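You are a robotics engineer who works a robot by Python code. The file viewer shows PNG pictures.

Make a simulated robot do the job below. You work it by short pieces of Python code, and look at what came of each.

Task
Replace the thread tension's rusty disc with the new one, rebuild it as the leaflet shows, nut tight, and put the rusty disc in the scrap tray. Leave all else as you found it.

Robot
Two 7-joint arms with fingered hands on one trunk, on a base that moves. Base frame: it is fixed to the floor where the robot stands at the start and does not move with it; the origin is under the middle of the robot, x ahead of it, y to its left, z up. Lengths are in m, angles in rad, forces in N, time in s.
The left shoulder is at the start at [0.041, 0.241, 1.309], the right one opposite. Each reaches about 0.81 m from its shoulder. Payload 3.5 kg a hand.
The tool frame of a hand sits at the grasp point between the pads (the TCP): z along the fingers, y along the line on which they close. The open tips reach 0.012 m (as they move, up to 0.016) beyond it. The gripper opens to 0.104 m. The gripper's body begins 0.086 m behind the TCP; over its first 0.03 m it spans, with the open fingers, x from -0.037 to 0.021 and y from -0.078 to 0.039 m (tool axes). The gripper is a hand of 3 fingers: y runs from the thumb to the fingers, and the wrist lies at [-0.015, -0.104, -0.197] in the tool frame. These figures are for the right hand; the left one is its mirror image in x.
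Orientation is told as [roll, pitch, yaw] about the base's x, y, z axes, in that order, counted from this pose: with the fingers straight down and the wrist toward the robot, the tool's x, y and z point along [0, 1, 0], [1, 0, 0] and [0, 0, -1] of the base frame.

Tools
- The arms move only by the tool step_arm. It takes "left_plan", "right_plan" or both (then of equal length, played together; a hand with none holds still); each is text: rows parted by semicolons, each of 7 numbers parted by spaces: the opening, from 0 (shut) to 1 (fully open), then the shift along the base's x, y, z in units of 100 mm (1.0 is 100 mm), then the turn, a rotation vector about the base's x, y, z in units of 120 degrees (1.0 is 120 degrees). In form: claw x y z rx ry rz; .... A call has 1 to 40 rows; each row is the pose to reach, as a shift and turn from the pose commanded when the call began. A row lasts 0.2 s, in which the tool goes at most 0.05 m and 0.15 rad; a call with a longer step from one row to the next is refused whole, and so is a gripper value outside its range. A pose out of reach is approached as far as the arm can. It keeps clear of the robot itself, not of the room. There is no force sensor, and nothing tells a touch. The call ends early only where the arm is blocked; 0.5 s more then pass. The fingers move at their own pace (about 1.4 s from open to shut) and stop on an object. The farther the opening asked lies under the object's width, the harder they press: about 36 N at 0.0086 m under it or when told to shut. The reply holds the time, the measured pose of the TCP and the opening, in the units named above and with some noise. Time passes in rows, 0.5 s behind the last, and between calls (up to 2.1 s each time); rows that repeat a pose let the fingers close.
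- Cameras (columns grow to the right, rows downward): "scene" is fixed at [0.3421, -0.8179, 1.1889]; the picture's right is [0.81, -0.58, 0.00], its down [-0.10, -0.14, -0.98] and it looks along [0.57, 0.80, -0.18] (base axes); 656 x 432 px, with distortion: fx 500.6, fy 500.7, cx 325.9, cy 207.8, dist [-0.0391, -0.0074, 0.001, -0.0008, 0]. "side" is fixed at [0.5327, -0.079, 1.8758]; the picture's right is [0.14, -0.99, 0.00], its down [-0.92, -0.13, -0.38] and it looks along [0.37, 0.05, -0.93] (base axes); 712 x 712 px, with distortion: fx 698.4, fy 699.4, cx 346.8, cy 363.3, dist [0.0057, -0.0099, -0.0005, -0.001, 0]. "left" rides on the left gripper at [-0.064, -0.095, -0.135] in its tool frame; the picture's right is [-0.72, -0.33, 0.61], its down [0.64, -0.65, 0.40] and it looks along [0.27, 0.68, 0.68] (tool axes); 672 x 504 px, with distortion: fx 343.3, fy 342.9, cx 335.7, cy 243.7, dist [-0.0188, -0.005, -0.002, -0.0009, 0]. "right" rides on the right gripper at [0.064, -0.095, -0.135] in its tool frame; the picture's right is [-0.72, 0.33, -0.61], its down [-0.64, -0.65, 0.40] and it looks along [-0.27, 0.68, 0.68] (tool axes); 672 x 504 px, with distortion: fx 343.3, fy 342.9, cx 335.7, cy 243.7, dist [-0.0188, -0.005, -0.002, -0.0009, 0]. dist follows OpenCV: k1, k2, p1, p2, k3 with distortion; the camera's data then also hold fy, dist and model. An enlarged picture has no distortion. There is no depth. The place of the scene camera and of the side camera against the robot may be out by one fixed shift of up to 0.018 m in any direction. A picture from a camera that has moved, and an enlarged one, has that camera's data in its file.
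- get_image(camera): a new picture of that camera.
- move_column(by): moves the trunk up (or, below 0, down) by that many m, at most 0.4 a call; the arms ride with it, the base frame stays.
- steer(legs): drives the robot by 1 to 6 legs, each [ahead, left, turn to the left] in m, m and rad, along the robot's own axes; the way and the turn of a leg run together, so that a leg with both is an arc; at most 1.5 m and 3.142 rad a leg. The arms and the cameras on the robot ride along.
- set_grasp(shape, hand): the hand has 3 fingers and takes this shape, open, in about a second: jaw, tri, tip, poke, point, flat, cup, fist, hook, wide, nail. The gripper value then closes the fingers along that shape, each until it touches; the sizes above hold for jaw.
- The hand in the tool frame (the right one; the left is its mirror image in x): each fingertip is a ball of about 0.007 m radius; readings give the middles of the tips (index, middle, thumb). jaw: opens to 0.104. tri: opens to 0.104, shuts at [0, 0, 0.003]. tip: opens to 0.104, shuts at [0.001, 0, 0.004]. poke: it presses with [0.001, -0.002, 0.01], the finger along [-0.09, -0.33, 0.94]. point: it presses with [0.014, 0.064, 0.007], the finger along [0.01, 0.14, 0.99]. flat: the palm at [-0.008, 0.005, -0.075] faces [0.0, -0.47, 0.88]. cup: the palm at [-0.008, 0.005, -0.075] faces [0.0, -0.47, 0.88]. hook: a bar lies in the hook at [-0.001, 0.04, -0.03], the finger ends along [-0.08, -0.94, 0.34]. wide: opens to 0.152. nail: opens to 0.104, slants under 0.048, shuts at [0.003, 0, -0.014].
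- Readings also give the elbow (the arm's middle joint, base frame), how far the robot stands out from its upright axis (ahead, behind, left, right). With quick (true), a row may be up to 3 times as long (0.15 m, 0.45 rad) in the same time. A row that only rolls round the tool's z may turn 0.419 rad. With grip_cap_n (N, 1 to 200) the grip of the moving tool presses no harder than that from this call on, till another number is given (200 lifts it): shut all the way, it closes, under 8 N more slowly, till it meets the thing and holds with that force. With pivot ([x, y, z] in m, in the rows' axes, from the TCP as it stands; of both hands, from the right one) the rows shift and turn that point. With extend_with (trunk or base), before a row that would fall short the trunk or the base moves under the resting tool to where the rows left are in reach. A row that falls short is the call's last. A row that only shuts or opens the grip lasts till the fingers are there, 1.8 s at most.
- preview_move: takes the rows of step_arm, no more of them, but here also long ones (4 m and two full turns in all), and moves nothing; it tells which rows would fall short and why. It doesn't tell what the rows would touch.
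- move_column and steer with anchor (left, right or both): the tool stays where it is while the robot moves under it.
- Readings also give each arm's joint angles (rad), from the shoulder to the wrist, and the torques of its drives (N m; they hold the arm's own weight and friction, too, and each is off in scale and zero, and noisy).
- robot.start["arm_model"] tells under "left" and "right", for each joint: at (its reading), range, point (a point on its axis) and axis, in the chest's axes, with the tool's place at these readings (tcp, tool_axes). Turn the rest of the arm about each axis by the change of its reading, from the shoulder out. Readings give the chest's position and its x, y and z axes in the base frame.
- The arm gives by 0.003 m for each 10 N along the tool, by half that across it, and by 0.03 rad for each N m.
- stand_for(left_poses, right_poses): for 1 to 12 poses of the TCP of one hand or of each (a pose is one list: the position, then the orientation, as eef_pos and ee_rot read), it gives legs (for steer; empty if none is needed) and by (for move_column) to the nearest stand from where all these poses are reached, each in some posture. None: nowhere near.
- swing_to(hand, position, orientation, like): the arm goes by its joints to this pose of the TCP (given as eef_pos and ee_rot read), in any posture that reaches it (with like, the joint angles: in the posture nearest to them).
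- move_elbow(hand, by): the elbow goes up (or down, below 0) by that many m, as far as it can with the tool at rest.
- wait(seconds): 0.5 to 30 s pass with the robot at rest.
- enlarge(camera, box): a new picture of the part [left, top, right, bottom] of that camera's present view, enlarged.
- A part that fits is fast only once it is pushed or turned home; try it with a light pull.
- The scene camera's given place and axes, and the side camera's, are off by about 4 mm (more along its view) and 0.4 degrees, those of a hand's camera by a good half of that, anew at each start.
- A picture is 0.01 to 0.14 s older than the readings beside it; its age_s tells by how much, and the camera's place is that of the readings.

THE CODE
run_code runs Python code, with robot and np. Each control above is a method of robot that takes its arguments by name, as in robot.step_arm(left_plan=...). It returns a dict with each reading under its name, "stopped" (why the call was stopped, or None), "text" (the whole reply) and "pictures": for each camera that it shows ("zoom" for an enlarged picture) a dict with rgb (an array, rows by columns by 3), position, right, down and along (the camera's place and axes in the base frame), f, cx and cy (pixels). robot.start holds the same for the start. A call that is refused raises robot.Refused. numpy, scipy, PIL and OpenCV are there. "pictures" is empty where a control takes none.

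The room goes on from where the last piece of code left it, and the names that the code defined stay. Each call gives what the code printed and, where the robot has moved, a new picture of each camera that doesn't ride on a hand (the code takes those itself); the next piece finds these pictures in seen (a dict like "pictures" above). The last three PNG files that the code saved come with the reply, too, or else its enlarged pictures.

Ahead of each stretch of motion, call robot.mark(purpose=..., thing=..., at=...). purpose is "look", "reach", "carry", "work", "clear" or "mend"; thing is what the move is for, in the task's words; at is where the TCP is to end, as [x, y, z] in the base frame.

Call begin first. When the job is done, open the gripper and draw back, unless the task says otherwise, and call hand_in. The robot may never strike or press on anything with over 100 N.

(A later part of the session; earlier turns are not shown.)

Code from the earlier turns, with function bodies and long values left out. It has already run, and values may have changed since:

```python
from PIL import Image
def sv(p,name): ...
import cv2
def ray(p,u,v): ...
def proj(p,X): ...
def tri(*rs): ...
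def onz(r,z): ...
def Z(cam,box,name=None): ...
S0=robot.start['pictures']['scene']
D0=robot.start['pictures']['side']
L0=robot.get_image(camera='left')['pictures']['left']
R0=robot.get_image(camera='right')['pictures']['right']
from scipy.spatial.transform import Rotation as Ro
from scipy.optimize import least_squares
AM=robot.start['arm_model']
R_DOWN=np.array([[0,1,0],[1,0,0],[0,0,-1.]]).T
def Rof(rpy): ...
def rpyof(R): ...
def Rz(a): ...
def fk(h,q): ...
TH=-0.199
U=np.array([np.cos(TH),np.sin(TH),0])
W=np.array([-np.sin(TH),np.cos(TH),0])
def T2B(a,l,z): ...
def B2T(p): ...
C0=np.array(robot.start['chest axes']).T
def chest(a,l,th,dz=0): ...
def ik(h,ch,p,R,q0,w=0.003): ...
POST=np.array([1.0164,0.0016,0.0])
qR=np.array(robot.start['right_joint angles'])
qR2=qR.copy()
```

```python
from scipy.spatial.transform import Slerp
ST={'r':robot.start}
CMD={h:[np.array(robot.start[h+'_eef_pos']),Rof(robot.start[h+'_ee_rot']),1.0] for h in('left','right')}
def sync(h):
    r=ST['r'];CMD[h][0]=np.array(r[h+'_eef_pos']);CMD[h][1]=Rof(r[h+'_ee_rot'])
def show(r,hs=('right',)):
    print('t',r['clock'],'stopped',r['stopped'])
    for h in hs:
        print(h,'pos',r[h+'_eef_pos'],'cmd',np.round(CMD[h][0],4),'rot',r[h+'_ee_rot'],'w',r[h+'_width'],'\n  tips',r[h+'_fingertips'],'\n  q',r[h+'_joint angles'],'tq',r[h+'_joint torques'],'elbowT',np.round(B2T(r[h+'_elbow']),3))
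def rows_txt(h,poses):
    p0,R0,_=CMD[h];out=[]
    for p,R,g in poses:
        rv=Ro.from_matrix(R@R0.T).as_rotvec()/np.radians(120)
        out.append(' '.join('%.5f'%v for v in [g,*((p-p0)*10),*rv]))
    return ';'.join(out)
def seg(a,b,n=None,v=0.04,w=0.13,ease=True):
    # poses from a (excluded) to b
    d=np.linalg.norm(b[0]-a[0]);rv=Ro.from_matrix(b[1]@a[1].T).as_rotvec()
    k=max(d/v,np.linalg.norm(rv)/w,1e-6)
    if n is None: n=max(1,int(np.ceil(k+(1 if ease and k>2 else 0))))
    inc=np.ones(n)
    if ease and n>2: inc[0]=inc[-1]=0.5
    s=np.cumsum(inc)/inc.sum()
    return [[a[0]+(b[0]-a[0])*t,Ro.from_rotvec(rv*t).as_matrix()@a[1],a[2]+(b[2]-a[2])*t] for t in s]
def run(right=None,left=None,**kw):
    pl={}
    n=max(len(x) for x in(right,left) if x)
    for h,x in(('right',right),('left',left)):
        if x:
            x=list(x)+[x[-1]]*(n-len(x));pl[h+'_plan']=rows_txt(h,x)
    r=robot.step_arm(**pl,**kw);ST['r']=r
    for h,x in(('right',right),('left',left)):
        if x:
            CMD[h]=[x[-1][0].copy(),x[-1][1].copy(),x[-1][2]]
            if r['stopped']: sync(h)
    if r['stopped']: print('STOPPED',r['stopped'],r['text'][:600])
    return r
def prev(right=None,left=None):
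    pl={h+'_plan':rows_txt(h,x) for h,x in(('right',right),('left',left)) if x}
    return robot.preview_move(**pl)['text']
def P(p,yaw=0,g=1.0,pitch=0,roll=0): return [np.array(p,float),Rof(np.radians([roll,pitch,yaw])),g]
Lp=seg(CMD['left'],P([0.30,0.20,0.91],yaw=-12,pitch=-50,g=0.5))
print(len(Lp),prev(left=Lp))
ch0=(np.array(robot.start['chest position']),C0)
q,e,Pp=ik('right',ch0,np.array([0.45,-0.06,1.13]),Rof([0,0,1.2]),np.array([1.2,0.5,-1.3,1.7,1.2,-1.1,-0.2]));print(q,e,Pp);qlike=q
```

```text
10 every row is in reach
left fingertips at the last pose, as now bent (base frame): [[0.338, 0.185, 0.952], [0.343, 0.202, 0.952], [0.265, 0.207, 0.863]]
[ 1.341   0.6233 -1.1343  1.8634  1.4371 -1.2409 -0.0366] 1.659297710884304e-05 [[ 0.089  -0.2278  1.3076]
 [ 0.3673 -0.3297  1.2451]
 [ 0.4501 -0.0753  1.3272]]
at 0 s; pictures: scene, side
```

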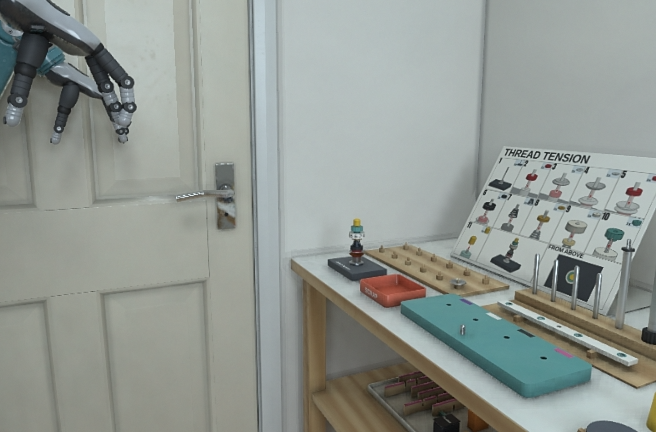

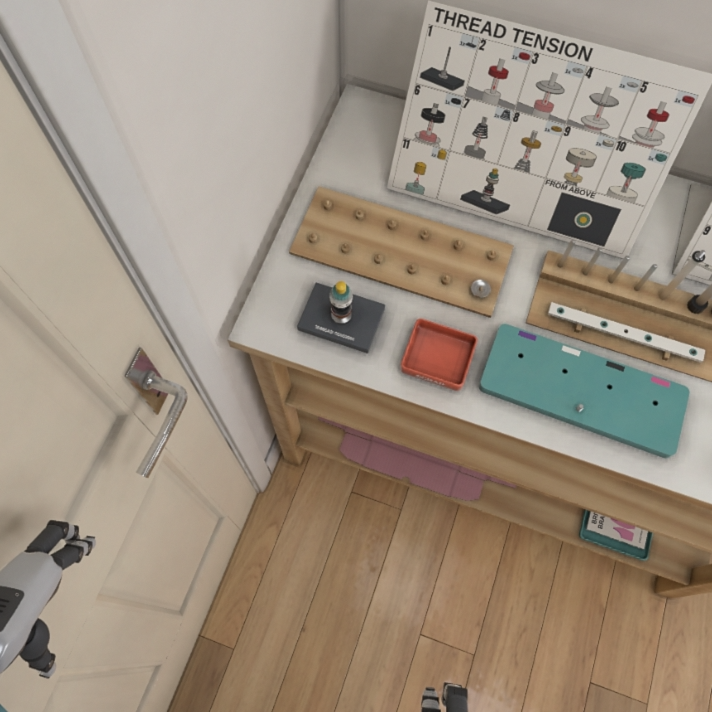

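```python
def ZP(cam,X,half=None,name=None,full=None):
    base=full or (S0 if cam=='scene' else D0)
    u,v=proj(base,X)[0]
    if half is None: half={'scene':54,'side':59}.get(cam,56)
    hv=half*base['rgb'].shape[0]/base['rgb'].shape[1]
    Hh,Ww=base['rgb'].shape[:2]
    u=np.clip(u,half,Ww-half);v=np.clip(v,hv,Hh-hv)
    return Z(cam,[u-half,v-hv,u+half,v+hv],name)
PEG={}
n1=np.array([1.1528,0.0699,0.881]);n6=np.array([1.095,-0.2144,0.881]);f6=np.array([1.164,-0.2284,0.881])
for i in range(6):
    PEG['n%d'%(i+1)]=n1+(n6-n1)*i/5;PEG['f%d'%(i+1)]=PEG['n%d'%(i+1)]+f6-n6
REF={}
for k,X in list(PEG.items())+[('post',POST+[0,0,0.925]),('base',POST+[0,0,0.875])]:
    for c in('scene','side'): REF[k,c]=ZP(c,X)
REF['L0']=robot.enlarge(camera='left',box=[360,25,472,109])['pictures']['zoom']
REF['R0']=robot.enlarge(camera='right',box=[225,45,337,129])['pictures']['zoom']
REF['R0b']=robot.enlarge(camera='right',box=[280,90,392,174])['pictures']['zoom']
REF['scrapS']=Z('scene',[345,260,445,325]);REF['scrapD']=Z('side',[385,300,495,410])
robot.mark(purpose='reach',thing='thread tension (left hand ready at the hip)',at=[0.30,0.20,0.91])
r=run(left=Lp);show(r,('left',))
robot.mark(purpose='reach',thing='cap of the thread tension',at=[0.45,-0.06,1.13])
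try:
    r=robot.swing_to(hand='right',position=[0.45,-0.06,1.13],orientation=[0,0,1.2],like=list(qlike));ST['r']=r;sync('right');show(r)
except robot.Refused as e: print(e)
print(r['stands out'],r['chest position'])
R1=robot.get_image(camera='right')['pictures']['right'];sv(R1,'a.png')
```

```text
STOPPED stopped in row 3 (left hand): the arm was blocked; the commanded pose is now the measured one clock: 1.1
left_eef_pos: [0.5068, 0.2004, 1.1231]
left_ee_rot: [-0.008, -0.094, -0.019]
left_width: 0.0859
left_shape: jaw
left_fingertips: [[-0.0045, 0.039, 0.0059], [0.0109, 0.0476, 0.0046], [-0.0006, -0.0337, 0.0051]]
left_joint angles: [0.682, 0.194, -0.211, 2.075, 0.192, -1.908, 0.291]
left_joint torques: [11.68, 1.78, 1.4, 1.97, 0.09, 0.69, -0.04]
left_elbow: [0.2364, 0.2935, 1.0854]
right_eef_pos: [0.4398, -0.1608, 1.1827]
right_ee_rot: [0.0, 0.003, -0.001]
right_width: 0.1039
right_shape: jaw
right_fingertips: [[0.005, 0.0581, 0.0031], [-0.0115, 0.0592, 0.0048], [-0.0005, -0.059, 0.002
t 1.1 stopped stopped in row 3 (left hand): the arm was blocked; the commanded pose is now the measured one
left pos [0.5068, 0.2004, 1.1231] cmd [0.5068 0.2004 1.1231] rot [-0.008, -0.094, -0.019] w 0.0859 
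  tips [[-0.0045, 0.039, 0.0059], [0.0109, 0.0476, 0.0046], [-0.0006, -0.0337, 0.0051]] 
  q [0.682, 0.194, -0.211, 2.075, 0.192, -1.908, 0.291] tq [11.68, 1.78, 1.4, 1.97, 0.09, 0.69, -0.04] elbowT [0.174 0.334 1.085]
t 6.1 stopped None
right pos [0.4485, -0.0598, 1.1307] cmd [ 0.4485 -0.0598  1.1307] rot [0.002, -0.003, 1.198] w 0.1038 
  tips [[0.005, 0.0581, 0.0031], [-0.0115, 0.0592, 0.0048], [-0.0005, -0.059, 0.0022]] 
  q [1.337, 0.625, -1.127, 1.866, 1.435, -1.243, -0.035] tq [13.37, 1.05, 5.34, 1.23, 0.15, 0.64, 0.04] elbowT [ 0.366 -0.33   1.243]
[0.579, 0.24, 0.35, 0.467] [0.021, 0.0008, 1.3095]
at 6 s; pictures: scene, side, a.png
```

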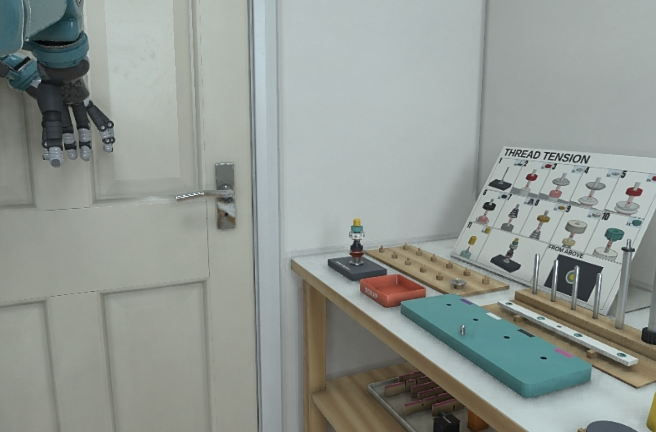

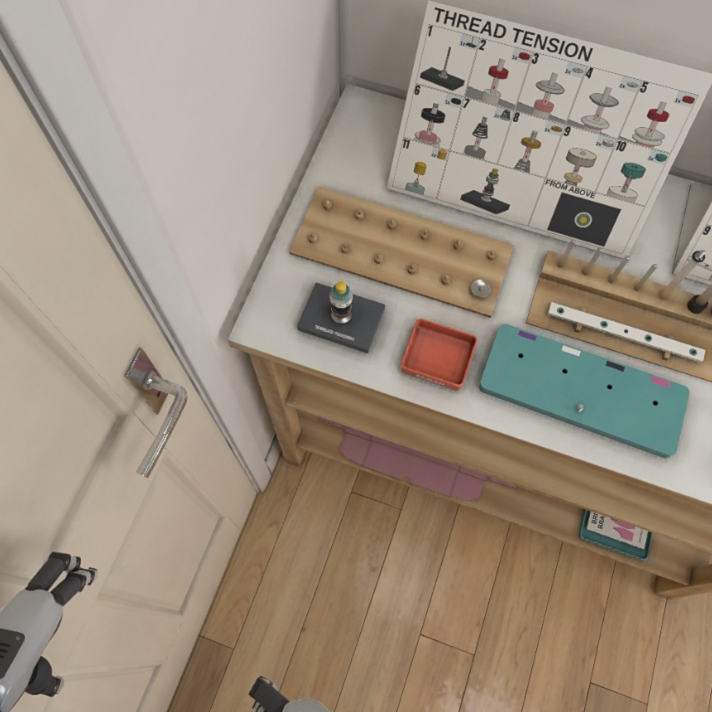

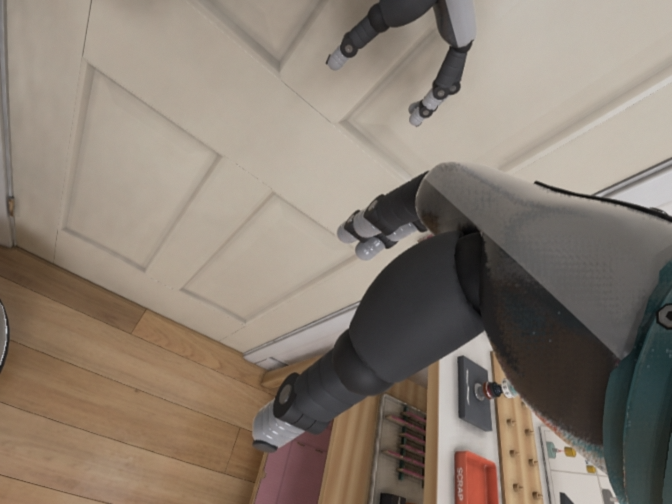

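```python
for z in(0.05,0.2,0.35): print(z,[np.round(onz(ray(R1,*uv),z),3) for uv in[(8,335),(1,300),(1,372)]])
def leg_to(x,y,hd):
    x0,y0,h0=ST['r']['robot x, y, heading'];dth=hd-h0
    d=Rz(-h0-dth/2)[:2,:2]@np.array([x-x0,y-y0])
    if abs(dth)>1e-6: d*=(dth/2)/np.sin(dth/2)
    return [float(d[0]),float(d[1]),float(dth)]
robot.mark(purpose='mend',thing='left elbow away from the door, on the way to the thread tension',at=[0.71,0.0,1.123])
r=robot.steer(legs=[leg_to(0.20,-0.20,0.0)]);ST['r']=r;sync('left');sync('right');show(r,('left','right'));print(r['robot x, y, heading'],r['stands out'])
```

```text
0.05 [array([0.205, 0.11 , 0.05 ]), array([0.154, 0.194, 0.05 ]), array([0.228, 0.02 , 0.05 ])]
0.2 [array([0.223, 0.081, 0.2  ]), array([0.179, 0.154, 0.2  ]), array([0.244, 0.002, 0.2  ])]
0.35 [array([0.242, 0.052, 0.35 ]), array([0.203, 0.115, 0.35 ]), array([ 0.26 , -0.015,  0.35 ])]
t 8.4 stopped None
left pos [0.7149, -0.0037, 1.1229] cmd [ 0.7149 -0.0037  1.1229] rot [-0.008, -0.094, -0.023] w 0.0903 
  tips [[-0.0068, 0.0505, 0.0039], [0.011, 0.0519, 0.004], [-0.0003, -0.0526, 0.0033]] 
  q [0.688, 0.192, -0.211, 2.075, 0.192, -1.913, 0.291] tq [11.22, 0.67, 1.16, 2.13, -0.09, 0.65, 0.01] elbowT [0.419 0.178 1.084]
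right pos [0.6564, -0.2641, 1.1304] cmd [ 0.6564 -0.2641  1.1304] rot [0.001, -0.001, 1.193] w 0.1038 
  tips [[0.005, 0.0581, 0.0031], [-0.0115, 0.0592, 0.0048], [-0.0005, -0.059, 0.0022]] 
  q [1.337, 0.623, -1.127, 1.864, 1.435, -1.244, -0.037] tq [13.18, 0.97, 5.54, 1.19, 0.24, 0.72, -0.03] elbowT [ 0.607 -0.487  1.243]
[0.2072, -0.2035, -0.004] [0.579, 0.24, 0.35, 0.467]
at 8 s; pictures: scene, side
```

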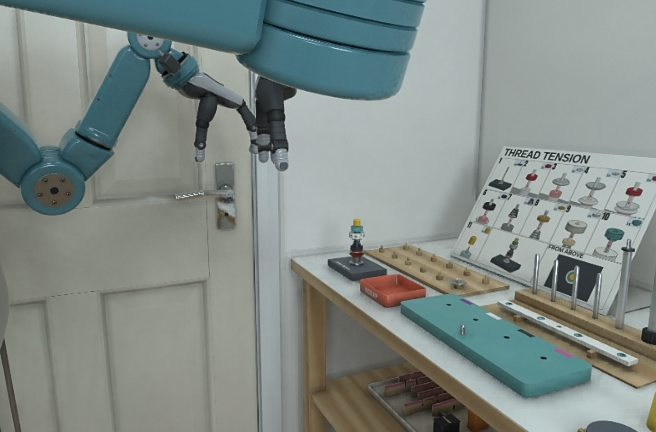

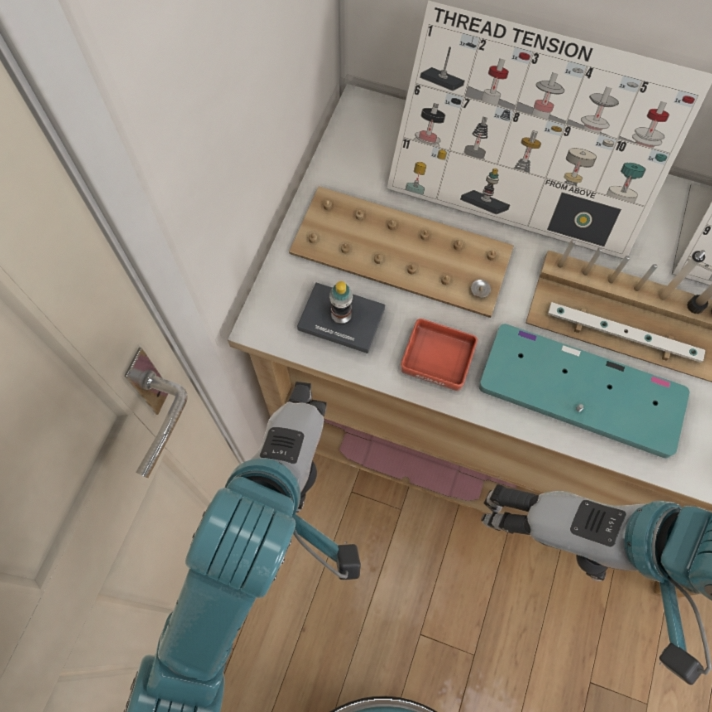

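```python
def tipsB(r,h): return np.array(r[h+'_eef_pos'])+np.array(r[h+'_fingertips'])@Rof(r[h+'_ee_rot']).T
def chest_now(): r=ST['r'];return np.array(r['chest position']),np.array(r['chest axes']).T
def mosaic(ims,name,cols=2):
    ims=[i['rgb'] if isinstance(i,dict) else i for i in ims]
    h=max(i.shape[0] for i in ims);w=max(i.shape[1] for i in ims)
    rows=(len(ims)+cols-1)//cols
    hs=[max(i.shape[0] for i in ims[k*cols:(k+1)*cols]) for k in range(rows)]
    M=np.zeros((sum(hs),w*cols,3),np.uint8)
    for k,i in enumerate(ims):
        y=sum(hs[:k//cols]);M[y:y+i.shape[0],(k%cols)*w:(k%cols)*w+i.shape[1]]=i
    Image.fromarray(M).save(name)
def ov(p,pts,rad=None,col=(255,0,255)):
    im=np.ascontiguousarray(p['rgb']).copy()
    for X in np.atleast_2d(pts):
        u,v=proj(p,X)[0];d=(X-p['position'])@p['along']
        cv2.drawMarker(im,(int(round(u)),int(round(v))),col,cv2.MARKER_CROSS,9,1)
        if rad: cv2.circle(im,(int(u*16),int(v*16)),int(rad*p['f']/d*16),col,1,cv2.LINE_AA,4)
    return im
r=ST['r'];tR=tipsB(r,'right');tL=tipsB(r,'left')
c1=ZP('scene',tR.mean(0));c2=ZP('side',tR.mean(0),half=80)
mosaic([ov(c1,np.r_[tR,tL],0.007),ov(c2,tR,0.007)],'a.png')
pl=np.array([0.508,-0.005,0.91]);Rl=Rof(np.radians([0,-50,-10]))
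for q0 in([-0.5,0.15,0,2.0,0,0,0],[-0.5,0.25,-0.1,2.0,0.1,0.1,0]):
    q,e,Pp=ik('left',chest_now(),pl,Rl,np.array(q0),w=0.01);print(q,e,[np.round(T2B(*x)-[0.2072,-0.2035,0],3) for x in Pp])
```

```text
[-0.7645  0.1682 -0.0824  2.0344  0.0171  0.3194  0.037 ] 0.0002849840570705812 [array([0.042, 0.241, 1.308]), array([-0.157,  0.29 ,  1.085]), array([0.089, 0.251, 0.957])]
[-0.7625  0.1884 -0.0964  2.0339  0.0919  0.3214 -0.0292] 0.00021307808477834166 [array([0.042, 0.241, 1.308]), array([-0.156,  0.295,  1.085]), array([0.089, 0.251, 0.957])]
at 8 s; pictures: a.png
```

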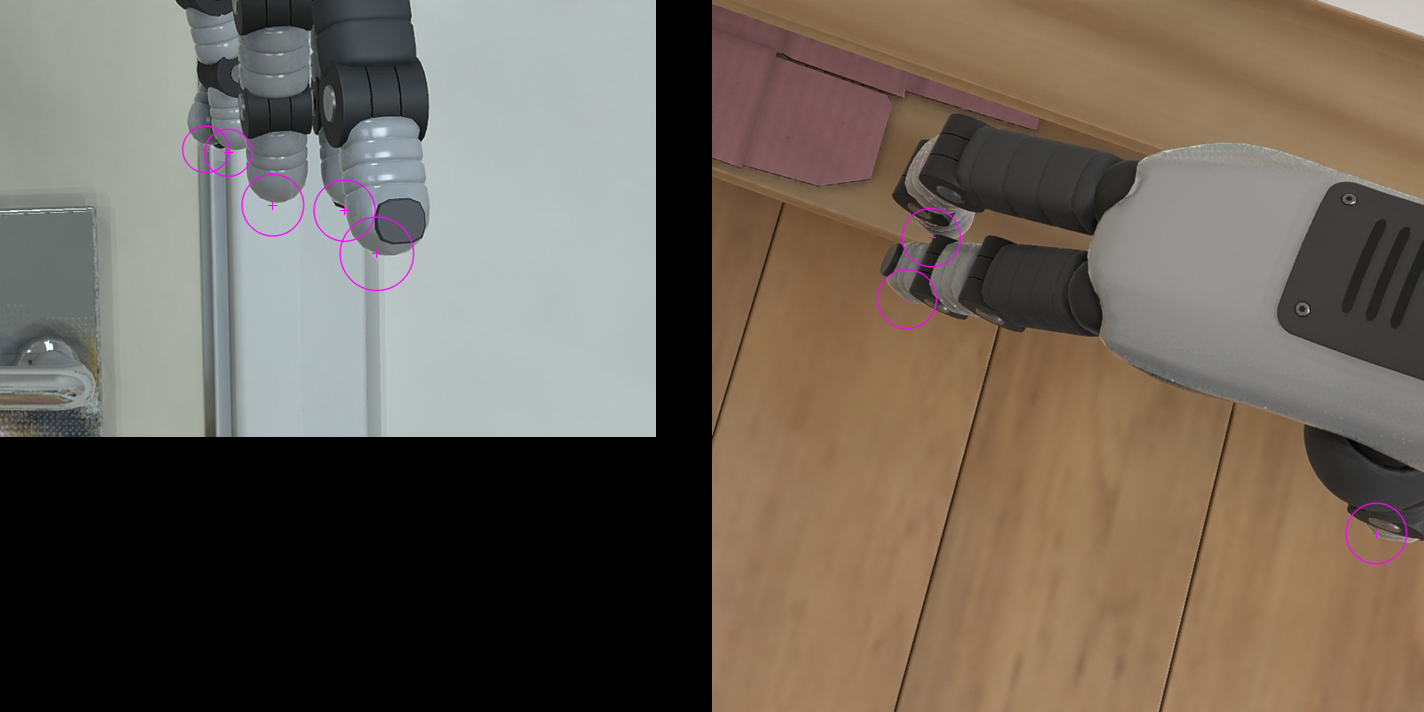

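```python
CAL=[dict(r=ST['r'],scene=c1,side=c2)]
pl=np.array([0.507,-0.025,0.91]);Rl=Rof(np.radians([0,-50,-18]))
q,e,Pp=ik('left',chest_now(),pl,Rl,np.array([-0.6,0.17,-0.1,2.0,0,0.2,0]),w=0.01);print(q,e)
robot.mark(purpose='reach',thing='thread tension (left hand ready at the hip)',at=list(pl))
try:
    r=robot.swing_to(hand='left',position=list(pl),orientation=list(rpyof(Rl)),like=list(q));ST['r']=r;sync('left');show(r,('left',))
    CMD['left'][2]=r['left_width']/0.104
except robot.Refused as e: print(e)
print(r['stands out'],r['robot x, y, heading'])
```

```text
[-0.7283  0.3047 -0.1522  2.0268  0.0273  0.3193  0.0762] 0.00015899693062100946
t 11.5 stopped None
left pos [0.5071, -0.0249, 0.909] cmd [ 0.5071 -0.0249  0.909 ] rot [0.003, -0.869, -0.32] w 0.0903 
  tips [[-0.0068, 0.0505, 0.0039], [0.011, 0.0519, 0.004], [-0.0003, -0.0526, 0.0033]] 
  q [-0.73, 0.3, -0.15, 2.03, 0.002, 0.311, 0.096] tq [-2.19, 2.07, -0.56, 4.23, 0.13, 1.08, 0.02] elbowT [0.036 0.134 1.082]
[0.496, 0.24, 0.387, 0.466] [0.2075, -0.2038, -0.004]
at 11 s; pictures: scene, side
```

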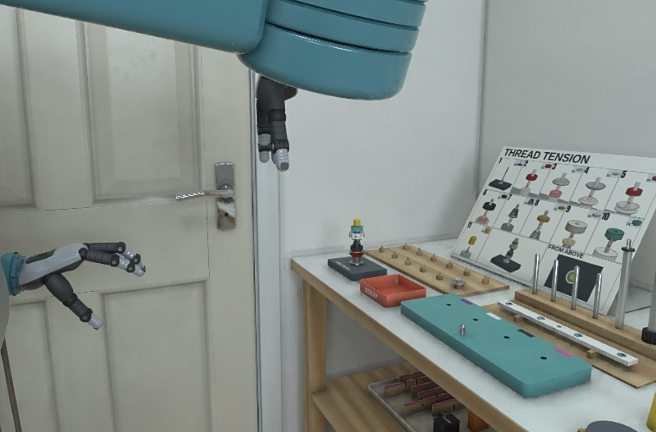

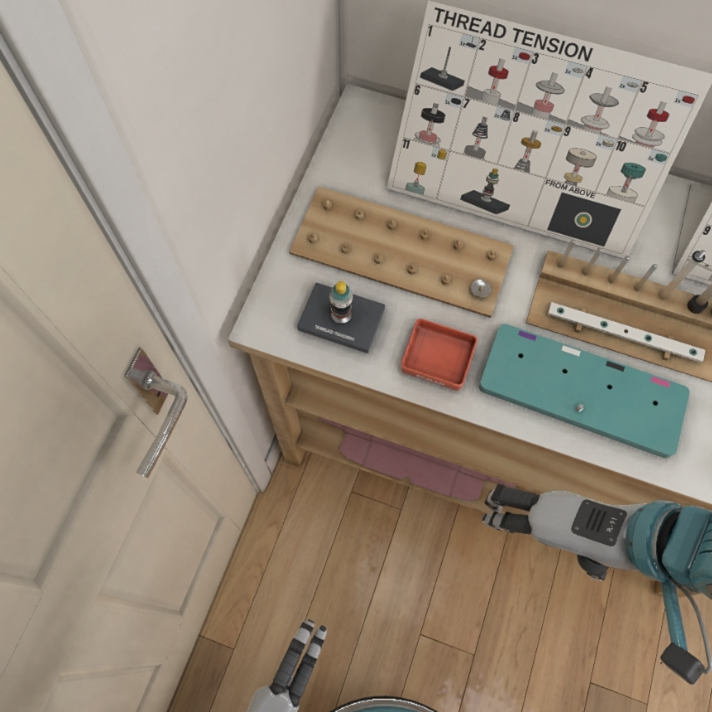

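```python
st=(0.61,-0.04,0.52)
ch=chest(*st)
for sgn in(1,-1):
    q=qlike.copy()
    for y in range(75,75+sgn*121,sgn*30):
        q,e,Pp=ik('right',ch,POST+[0,0,0.945],Rof([0,0,np.radians(y)]),q)
        print(y,round(e,4),np.round(q,2),np.round(Pp[1],2),np.round(Pp[2],2))
for k in['n1','n2','n3','f2','f3','f4']:
    for y in(0,40,90):
        q,e,Pp=ik('right',ch,PEG[k]+[0,0,-0.01],Rof([0,0,np.radians(y)]),qlike);print(k,y,round(e,4),np.round(q,2),np.round(Pp[1],2))
tb=T2B(st[0],st[1],0);leg=leg_to(tb[0],tb[1],TH+st[2]);print(leg)
robot.mark(purpose='reach',thing='cap of the thread tension',at=[1.03,-0.07,1.13])
r=robot.steer(legs=[leg]);ST['r']=r;sync('left');sync('right');show(r,('left','right'));print(r['robot x, y, heading'],tb)
R2=robot.get_image(camera='right')['pictures']['right'];sv(R2,'a.png')
```

```text
75 0.0001 [ 1.01  0.38 -1.31  1.65  0.86 -0.99  0.23] [ 1.02 -0.18  1.14] [1.   0.1  1.14]
105 0.0001 [ 1.02  0.31 -1.21  1.42  1.33 -1.06 -0.61] [ 1.01 -0.16  1.15] [1.06 0.12 1.14]
135 0.0001 [ 1.09  0.13 -1.16  1.06  1.57 -1.35 -1.29] [ 1.   -0.11  1.16] [1.09 0.16 1.14]
165 0.0003 [ 1.22 -0.15 -1.2   0.52  1.6  -1.65 -1.94] [ 0.97 -0.03  1.2 ] [1.1  0.21 1.14]
195 0.0156 [ 1.3  -0.35 -1.39  0.22  1.6  -1.8  -2.49] [0.93 0.02 1.22] [1.07 0.24 1.15]
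75 0.0001 [ 1.01  0.38 -1.31  1.65  0.86 -0.99  0.23] [ 1.02 -0.18  1.14] [1.   0.1  1.14]
45 0.0001 [ 0.88  0.29 -1.24  1.75  0.4  -1.3   0.83] [ 0.99 -0.17  1.11] [0.95 0.11 1.14]
15 0.0 [ 0.82  0.12 -1.21  1.68  0.14 -1.64  1.26] [ 0.96 -0.13  1.1 ] [0.91 0.14 1.14]
-15 0.0 [ 0.8  -0.08 -1.15  1.47 -0.02 -1.92  1.61] [ 0.92 -0.08  1.09] [0.89 0.19 1.14]
-45 0.0192 [ 0.63 -0.35 -0.78  1.2  -0.47 -1.96  1.74] [ 0.85 -0.04  1.09] [0.9  0.23 1.13]
n1 0 0.0135 [ 1.14 -0.35 -1.58  0.34  0.55 -0.94  1.42] [0.91 0.01 1.18]
n1 40 0.0003 [ 1.12 -0.17 -1.43  0.5   0.79 -0.65  0.53] [ 0.95 -0.03  1.17]
n1 90 0.0284 [ 1.15 -0.21 -1.08  0.21  1.52 -0.77 -1.17] [ 0.95 -0.02  1.19]
n2 0 0.0002 [ 1.07 -0.06 -1.44  0.85  0.37 -1.19  1.48] [ 0.96 -0.06  1.15]
n2 40 0.0001 [ 0.99  0.13 -1.28  1.02  0.55 -0.84  0.65] [ 0.99 -0.11  1.13]
n2 90 0.0013 [ 1.11 -0.07 -1.08  0.36  1.53 -0.89 -1.15] [ 0.98 -0.05  1.17]
n3 0 0.0001 [ 0.95  0.16 -1.33  1.22  0.26 -1.32  1.46] [ 0.98 -0.13  1.12]
n3 40 0.0001 [ 0.89  0.33 -1.21  1.31  0.5  -0.92  0.66] [ 1.   -0.18  1.12]
n3 90 0.0002 [ 1.01  0.26 -1.18  0.89  1.48 -0.89 -0.9 ] [ 1.01 -0.15  1.14]
f2 0 0.0038 [ 1.18 -0.26 -1.62  0.23  0.73 -0.82  1.24] [ 0.94 -0.01  1.18]
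f2 40 0.0003 [ 1.13 -0.01 -1.36  0.51  0.97 -0.61  0.27] [ 0.98 -0.07  1.17]
f2 90 0.0354 [ 1.16 -0.07 -1.03  0.2   1.58 -0.83 -1.32] [ 0.98 -0.05  1.19]
f3 0 0.0002 [ 1.06  0.12 -1.35  0.91  0.38 -1.11  1.34] [ 0.99 -0.11  1.15]
f3 40 0.0001 [ 1.02  0.27 -1.25  0.97  0.75 -0.74  0.42] [ 1.01 -0.15  1.14]
f3 90 0.012 [ 1.15  0.01 -0.99  0.22  1.6  -0.95 -1.39] [ 1.   -0.07  1.18]
f4 0 0.0001 [ 0.94  0.33 -1.24  1.22  0.3  -1.2   1.32] [ 1.   -0.17  1.13]
f4 40 0.0001 [ 0.93  0.46 -1.18  1.22  0.71 -0.79  0.44] [ 1.01 -0.21  1.13]
f4 90 0.0005 [ 1.05  0.26 -1.03  0.6   1.59 -1.01 -1.25] [ 1.02 -0.15  1.16]
[0.3864016864701842, -0.017008495411842055, 0.325]
t 14.2 stopped None
left pos [0.8165, 0.1054, 0.909] cmd [0.8165 0.1054 0.909 ] rot [0.002, -0.867, 0.005] w 0.0903 
  tips [[-0.0068, 0.0505, 0.0039], [0.011, 0.0519, 0.004], [-0.0003, -0.0526, 0.0033]] 
  q [-0.728, 0.3, -0.148, 2.032, 0.002, 0.309, 0.098] tq [-2.05, 1.58, -0.01, 4.26, 0.18, 0.92, 0.09] elbowT [0.32  0.173 1.085]
right pos [1.0339, -0.0725, 1.1313] cmd [ 1.0339 -0.0725  1.1313] rot [0.0, -0.002, 1.519] w 0.1038 
  tips [[0.005, 0.0581, 0.0031], [-0.0115, 0.0592, 0.0048], [-0.0005, -0.059, 0.0022]] 
  q [1.337, 0.623, -1.129, 1.864, 1.433, -1.243, -0.037] tq [12.64, 1.44, 5.55, 1.23, 0.21, 0.7, 0.01] elbowT [ 1.057 -0.237  1.244]
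[0.5896, -0.1606, 0.316] [ 0.5901 -0.1598  0.    ]
at 14 s; pictures: scene, side, a.png
```

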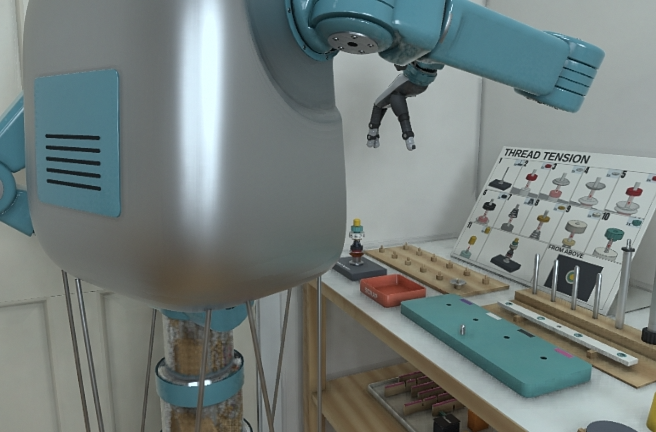

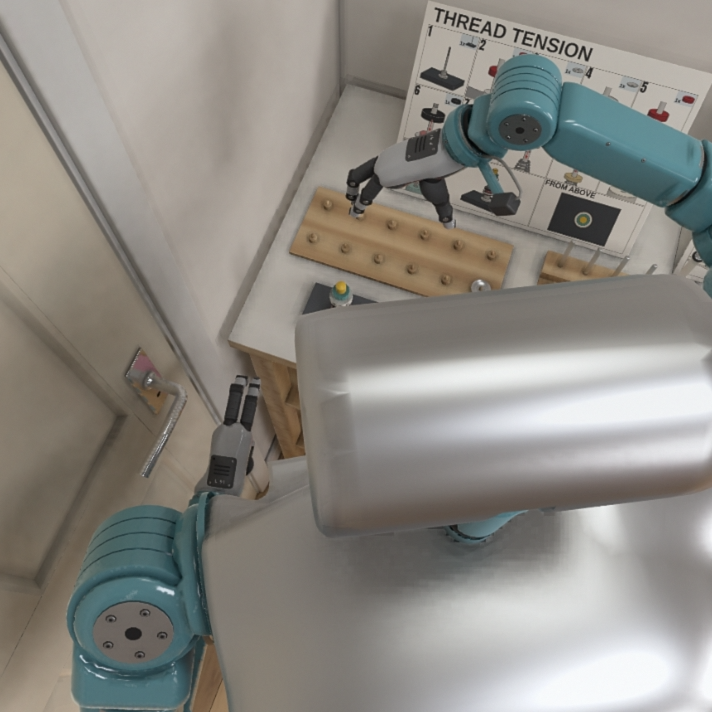

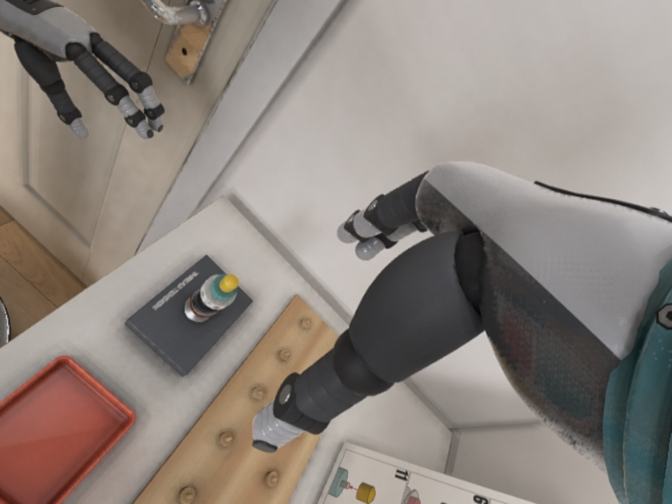

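```python
def full(cam): return robot.get_image(camera=cam)['pictures'][cam]
def snap(X,cams=('scene','side','left','right'),half=None):
    out={}
    for c in cams:
        f=full(c) if c in('left','right') else None
        out[c]=ZP(c,X,full=f,half=half)
    return out
def readings():
    r=robot.get_image(camera='scene');return r
rr=readings();print([k for k in rr.keys()])
CAPT=np.array([1.0164,0.0016,0.968])
A=snap(CAPT-[0,0,0.02]);A['r']=ST['r']
mosaic([A['scene'],A['side'],A['left'],A['right']],'a.png')
Lf=full('left');sv(Lf,'b.png')
print({k:v for k,v in A['right'].items() if k!='rgb'});print({k:v for k,v in R2.items() if k!='rgb'})
print({k:v for k,v in full('right').items() if k!='rgb'})
```

```text
['stopped', 'text', 'taken', 'pictures']
{'position': array([ 0.964 , -0.1633,  1.2646]), 'right': array([0.7354, 0.2861, 0.6144]), 'down': array([ 0.6051, -0.6853, -0.4053]), 'along': array([ 0.3051,  0.6698, -0.6771]), 'f': 2043.1, 'cx': 991.6, 'cy': -31.5, 'age_s': 0.113}
{'position': array([ 0.964 , -0.1633,  1.2646]), 'right': array([0.7354, 0.2861, 0.6144]), 'down': array([ 0.6051, -0.6853, -0.4053]), 'along': array([ 0.3051,  0.6698, -0.6771]), 'f': 343.3, 'cx': 335.7, 'cy': 243.7, 'fy': 342.9, 'dist': array([-0.0188, -0.005 , -0.002 , -0.0009,  0.    ]), 'model': 'radial', 'age_s': 0.113}
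{'position': array([ 0.964 , -0.1633,  1.2646]), 'right': array([0.7354, 0.2861, 0.6144]), 'down': array([ 0.6051, -0.6853, -0.4053]), 'along': array([ 0.3051,  0.6698, -0.6771]), 'f': 343.3, 'cx': 335.7, 'cy': 243.7, 'fy': 342.9, 'dist': array([-0.0188, -0.005 , -0.002 , -0.0009,  0.    ]), 'model': 'radial', 'age_s': 0.113}
at 14 s; pictures: a.png, b.png
```

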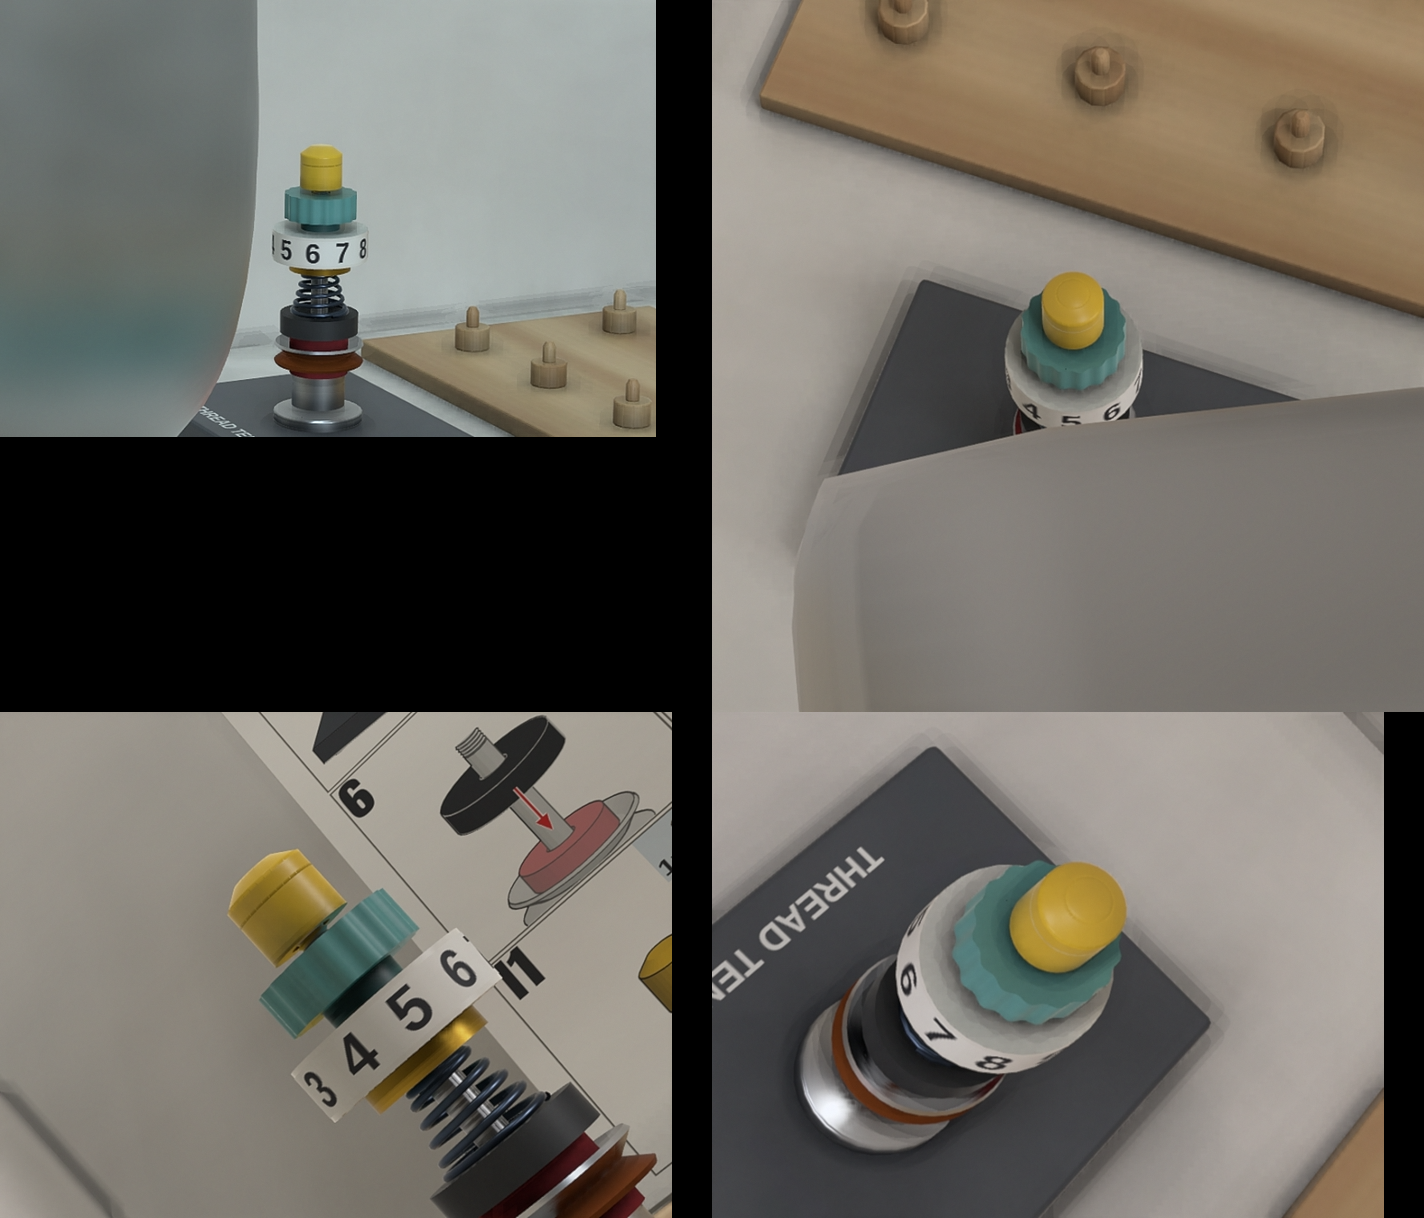

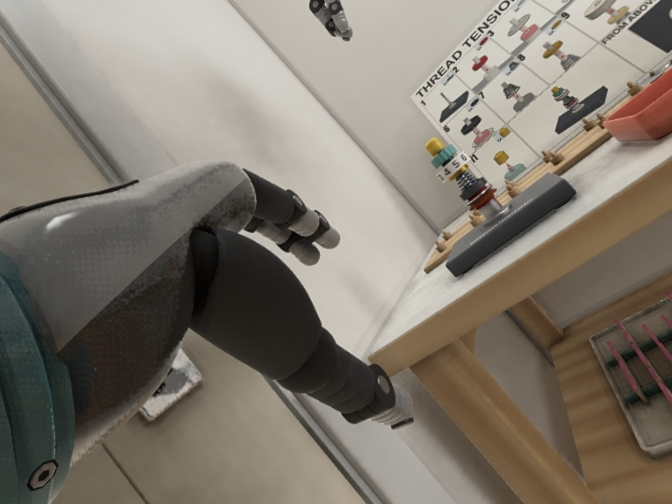

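```python
print(tri(ray(A['left'],263,868-712),ray(A['right'],1089-712,896-712)))
capx,_=tri(ray(A['left'],263,868-712),ray(A['right'],1089-712,896-712))
A['tipsR']=snap(tipsB(ST['r'],'right').mean(0),cams=('scene','side'))
robot.mark(purpose='reach',thing='cap of the thread tension',at=[capx[0],capx[1],capx[2]-0.005])
r=robot.set_grasp(shape='tri',hand='right');ST['r']=r;show(r)
tgt=P([capx[0],capx[1],capx[2]+0.025],yaw=90,g=0.33)
r=run(right=seg(CMD['right'],tgt,v=0.035));show(r)
B=snap(capx+[0,0,0.008]);B['r']=r
mosaic([ov(B[c],tipsB(r,'right'),0.007) for c in('scene','side','left','right')],'a.png')
sv(full('right'),'b.png')
```

```text
(array([1.0121, 0.0017, 0.9687]), [0.001970305167184907, 0.001970305167184957])
t 15.1 stopped None
right pos [1.034, -0.0727, 1.1314] cmd [ 1.0339 -0.0725  1.1313] rot [0.0, -0.002, 1.519] w 0.1021 
  tips [[0.0082, 0.0578, 0.003], [-0.009, 0.0593, 0.0035], [-0.0005, -0.059, 0.0022]] 
  q [1.337, 0.623, -1.129, 1.862, 1.435, -1.243, -0.037] tq [12.9, 1.09, 5.48, 1.24, 0.19, 0.74, -0.01] elbowT [ 1.058 -0.237  1.243]
t 16.8 stopped None
right pos [1.0112, 0.0027, 0.9924] cmd [1.0121 0.0017 0.9937] rot [0.003, -0.001, 1.567] w 0.0328 
  tips [[0.0074, 0.0191, 0.0032], [-0.009, 0.0199, 0.0017], [0.0011, -0.02, 0.0017]] 
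  q [1.127, 0.389, -1.286, 1.637, 1.176, -1.026, -0.106] tq [12.83, 0.59, 5.3, 2.95, 0.14, 0.79, 0.04] elbowT [ 1.03  -0.179  1.175]
at 17 s; pictures: scene, side, a.png, b.png
```

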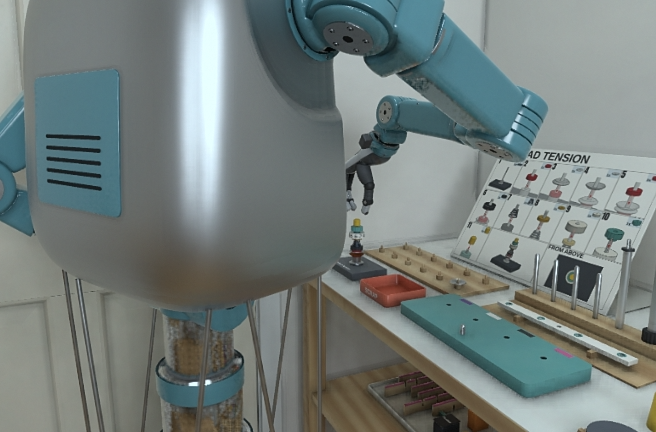

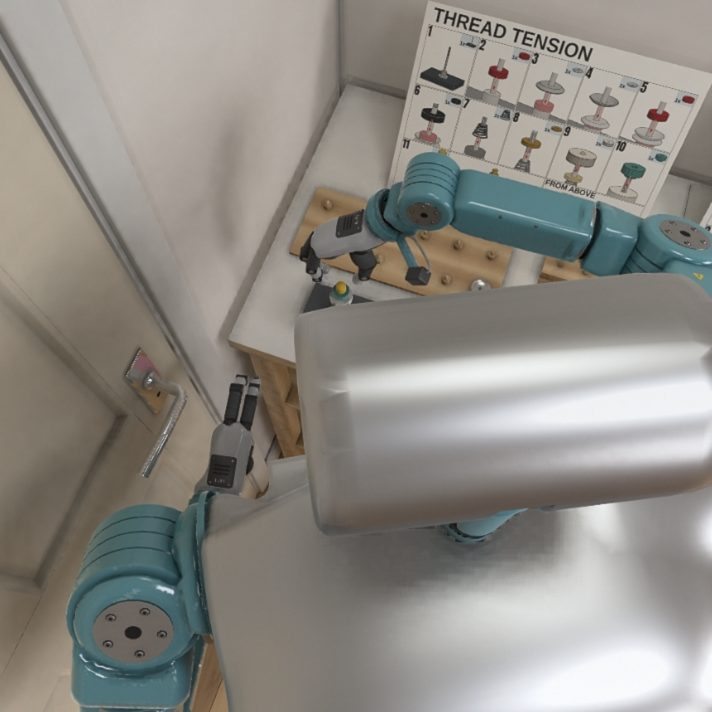

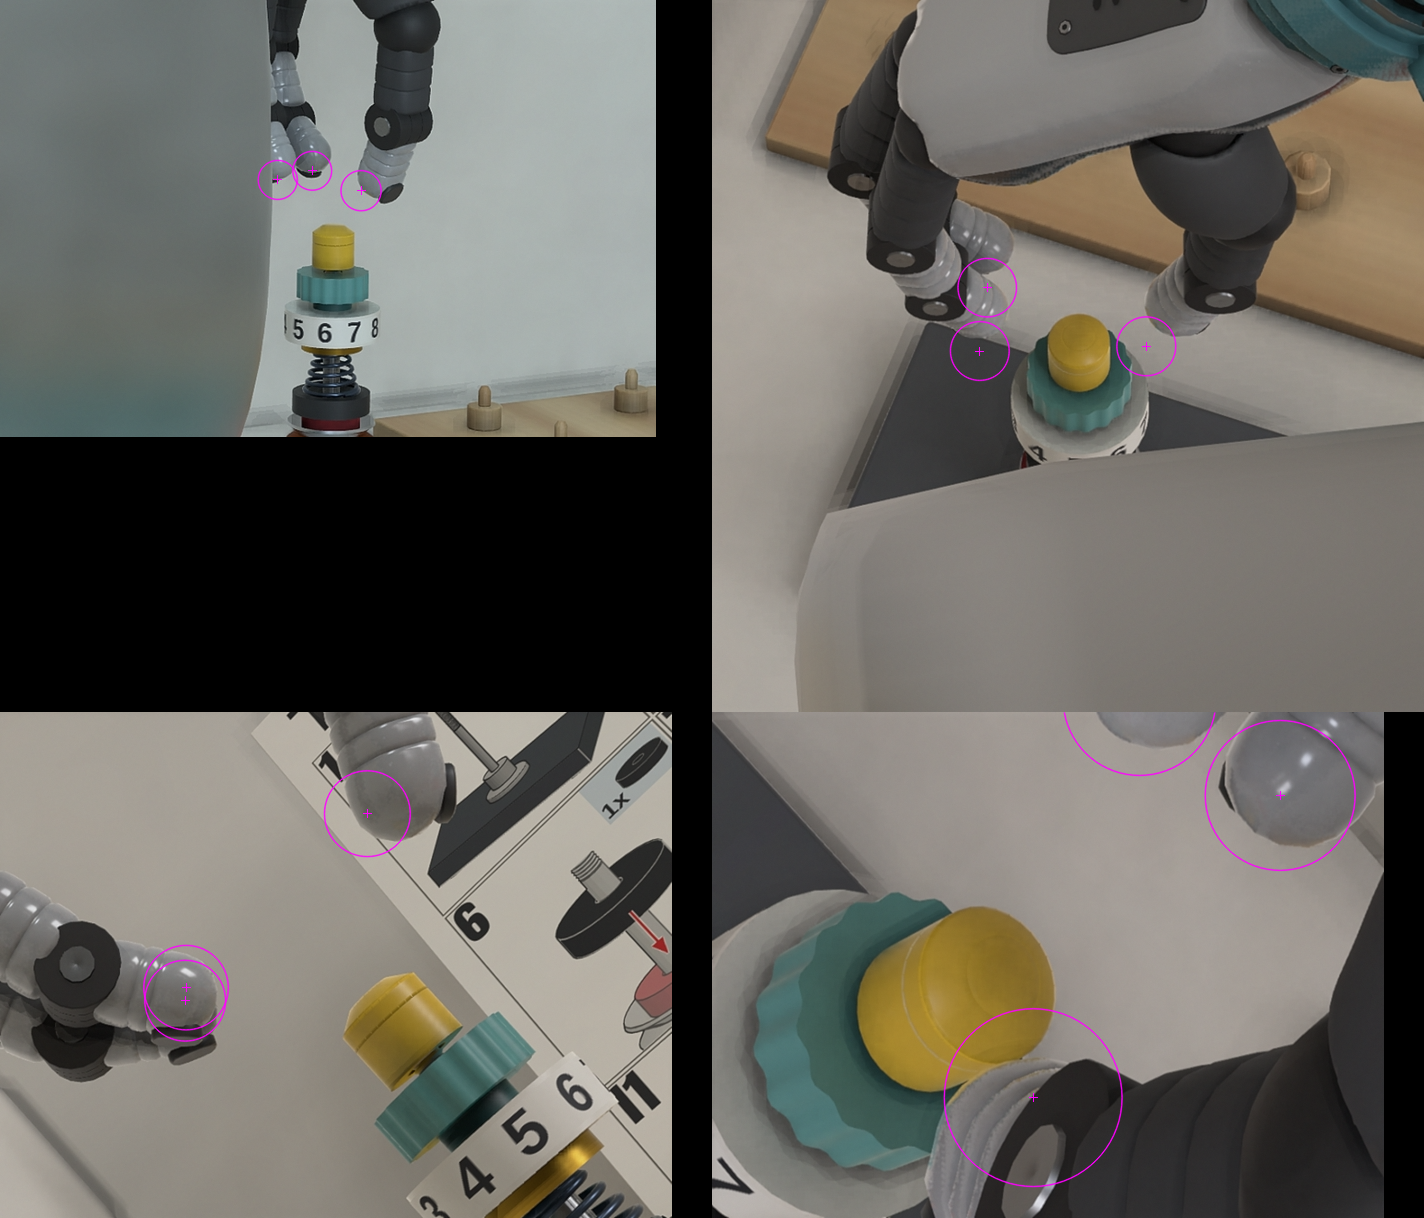

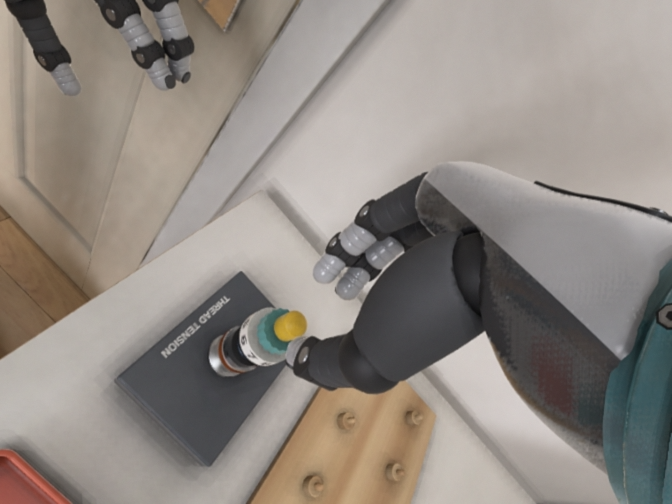

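```python
from scipy import ndimage as ndi
def edge_pts(img,pts,nrm,span,sig=1.0):
    im=ndi.gaussian_filter(img.astype(float),(sig,sig,0))
    t=np.arange(-span,span+.01,0.25);out=[];st=[]
    for p,n in zip(pts,nrm):
        xy=p[None]+t[:,None]*n[None]
        v=np.stack([ndi.map_coordinates(im[...,c],[xy[:,1],xy[:,0]],order=1,mode='nearest') for c in range(3)],1)
        g=np.linalg.norm(ndi.gaussian_filter1d(v,3,axis=0,order=1),axis=1)*np.exp(-0.5*(t/span)**2)
        k=g.argmax();out.append(xy[k]);st.append(g[k])
    return np.array(out),np.array(st)
def fit_circ(p,c,r,a0,a1,span=5,fixr=False):
    c=np.array(c,float);r0=r
    for it in range(3):
        a=np.radians(np.linspace(a0,a1,40));n=np.stack([np.cos(a),np.sin(a)],1)
        e,_=edge_pts(p['rgb'],c+r*n,n,span if it==0 else max(2,span/2))
        s=least_squares(lambda x:np.r_[np.linalg.norm(e-x[:2],axis=1)-x[2],(30 if fixr else 0.1)*(x[2]-r0)],[*c,r],loss='soft_l1',f_scale=0.5)
        c,r=s.x[:2],s.x[2]
    return c,r,e
def crop(p,c,h,k,circ=None,pts=None):
    M=np.array([[k,0,-k*(c[0]-h)],[0,k,-k*(c[1]-h)]],float)
    im=cv2.warpAffine(p['rgb'],M,(int(2*h*k),int(2*h*k)),flags=cv2.INTER_CUBIC)
    f=lambda q:tuple(int(round(v*16)) for v in M@[q[0],q[1],1])
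    if circ is not None: cv2.circle(im,f(circ[0]),int(circ[1]*k*16),(255,0,255),1,cv2.LINE_AA,4)
    if pts is not None:
        for q in pts: cv2.circle(im,f(q),20,(0,255,0),-1,cv2.LINE_AA,4)
    return im
tB=tipsB(B['r'],'right')
B['rtips']=ZP('right',tB[:2].mean(0),full=full('right'))
jobs=[('left',2,(391,85),44,40,190),('left',0,(182,283),35,-100,60),('scene',2,(378,180),20,70,210),('scene',1,(313,155),18,-20,60),
('side',2,(463,306),29,90,220),('side',0,(269,314),25,-20,110),('side',1,(276,248),25,-30,100)]
u=proj(B['rtips'],tB)
jobs+=[('rtips',0,u[0]+[17,-17],62,30,200),('rtips',1,u[1]+[14,-16],66,30,160)]
ims=[];BALL=[]
for cam,i,c,rad,a0,a1 in jobs:
    c,rad,e=fit_circ(B[cam],c,rad,a0,a1,span=max(3,rad/7))
    d=(tB[i]-B[cam]['position'])@B[cam]['along']
    print(cam,i,c,round(rad,1),'mm',round(rad/B[cam]['f']*d*1000,2));BALL.append((cam,i,c))
    ims.append(cv2.resize(crop(B[cam],c,rad*1.8,200/(rad*1.8),(c,rad),e),(400,400)))
mosaic(ims,'a.png',3)
```

```text
left 2 [394.1239  79.2749] 48.2 mm 7.87
left 0 [175.2493 284.4921] 40.9 mm 6.77
scene 2 [385.5188 173.2196] 28.2 mm 9.85
scene 1 [312.3981 153.3628] 18.2 mm 6.59
side 2 [465.7116 303.5466] 32.6 mm 7.75
side 0 [266.7365 309.9759] 28.1 mm 6.69
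side 1 [271.5054 243.829 ] 29.3 mm 7.01
rtips 0 [285.2011 180.5348] 72.1 mm 6.57
rtips 1 [425.9888 275.7982] 74.5 mm 6.93
at 17 s; pictures: a.png
```

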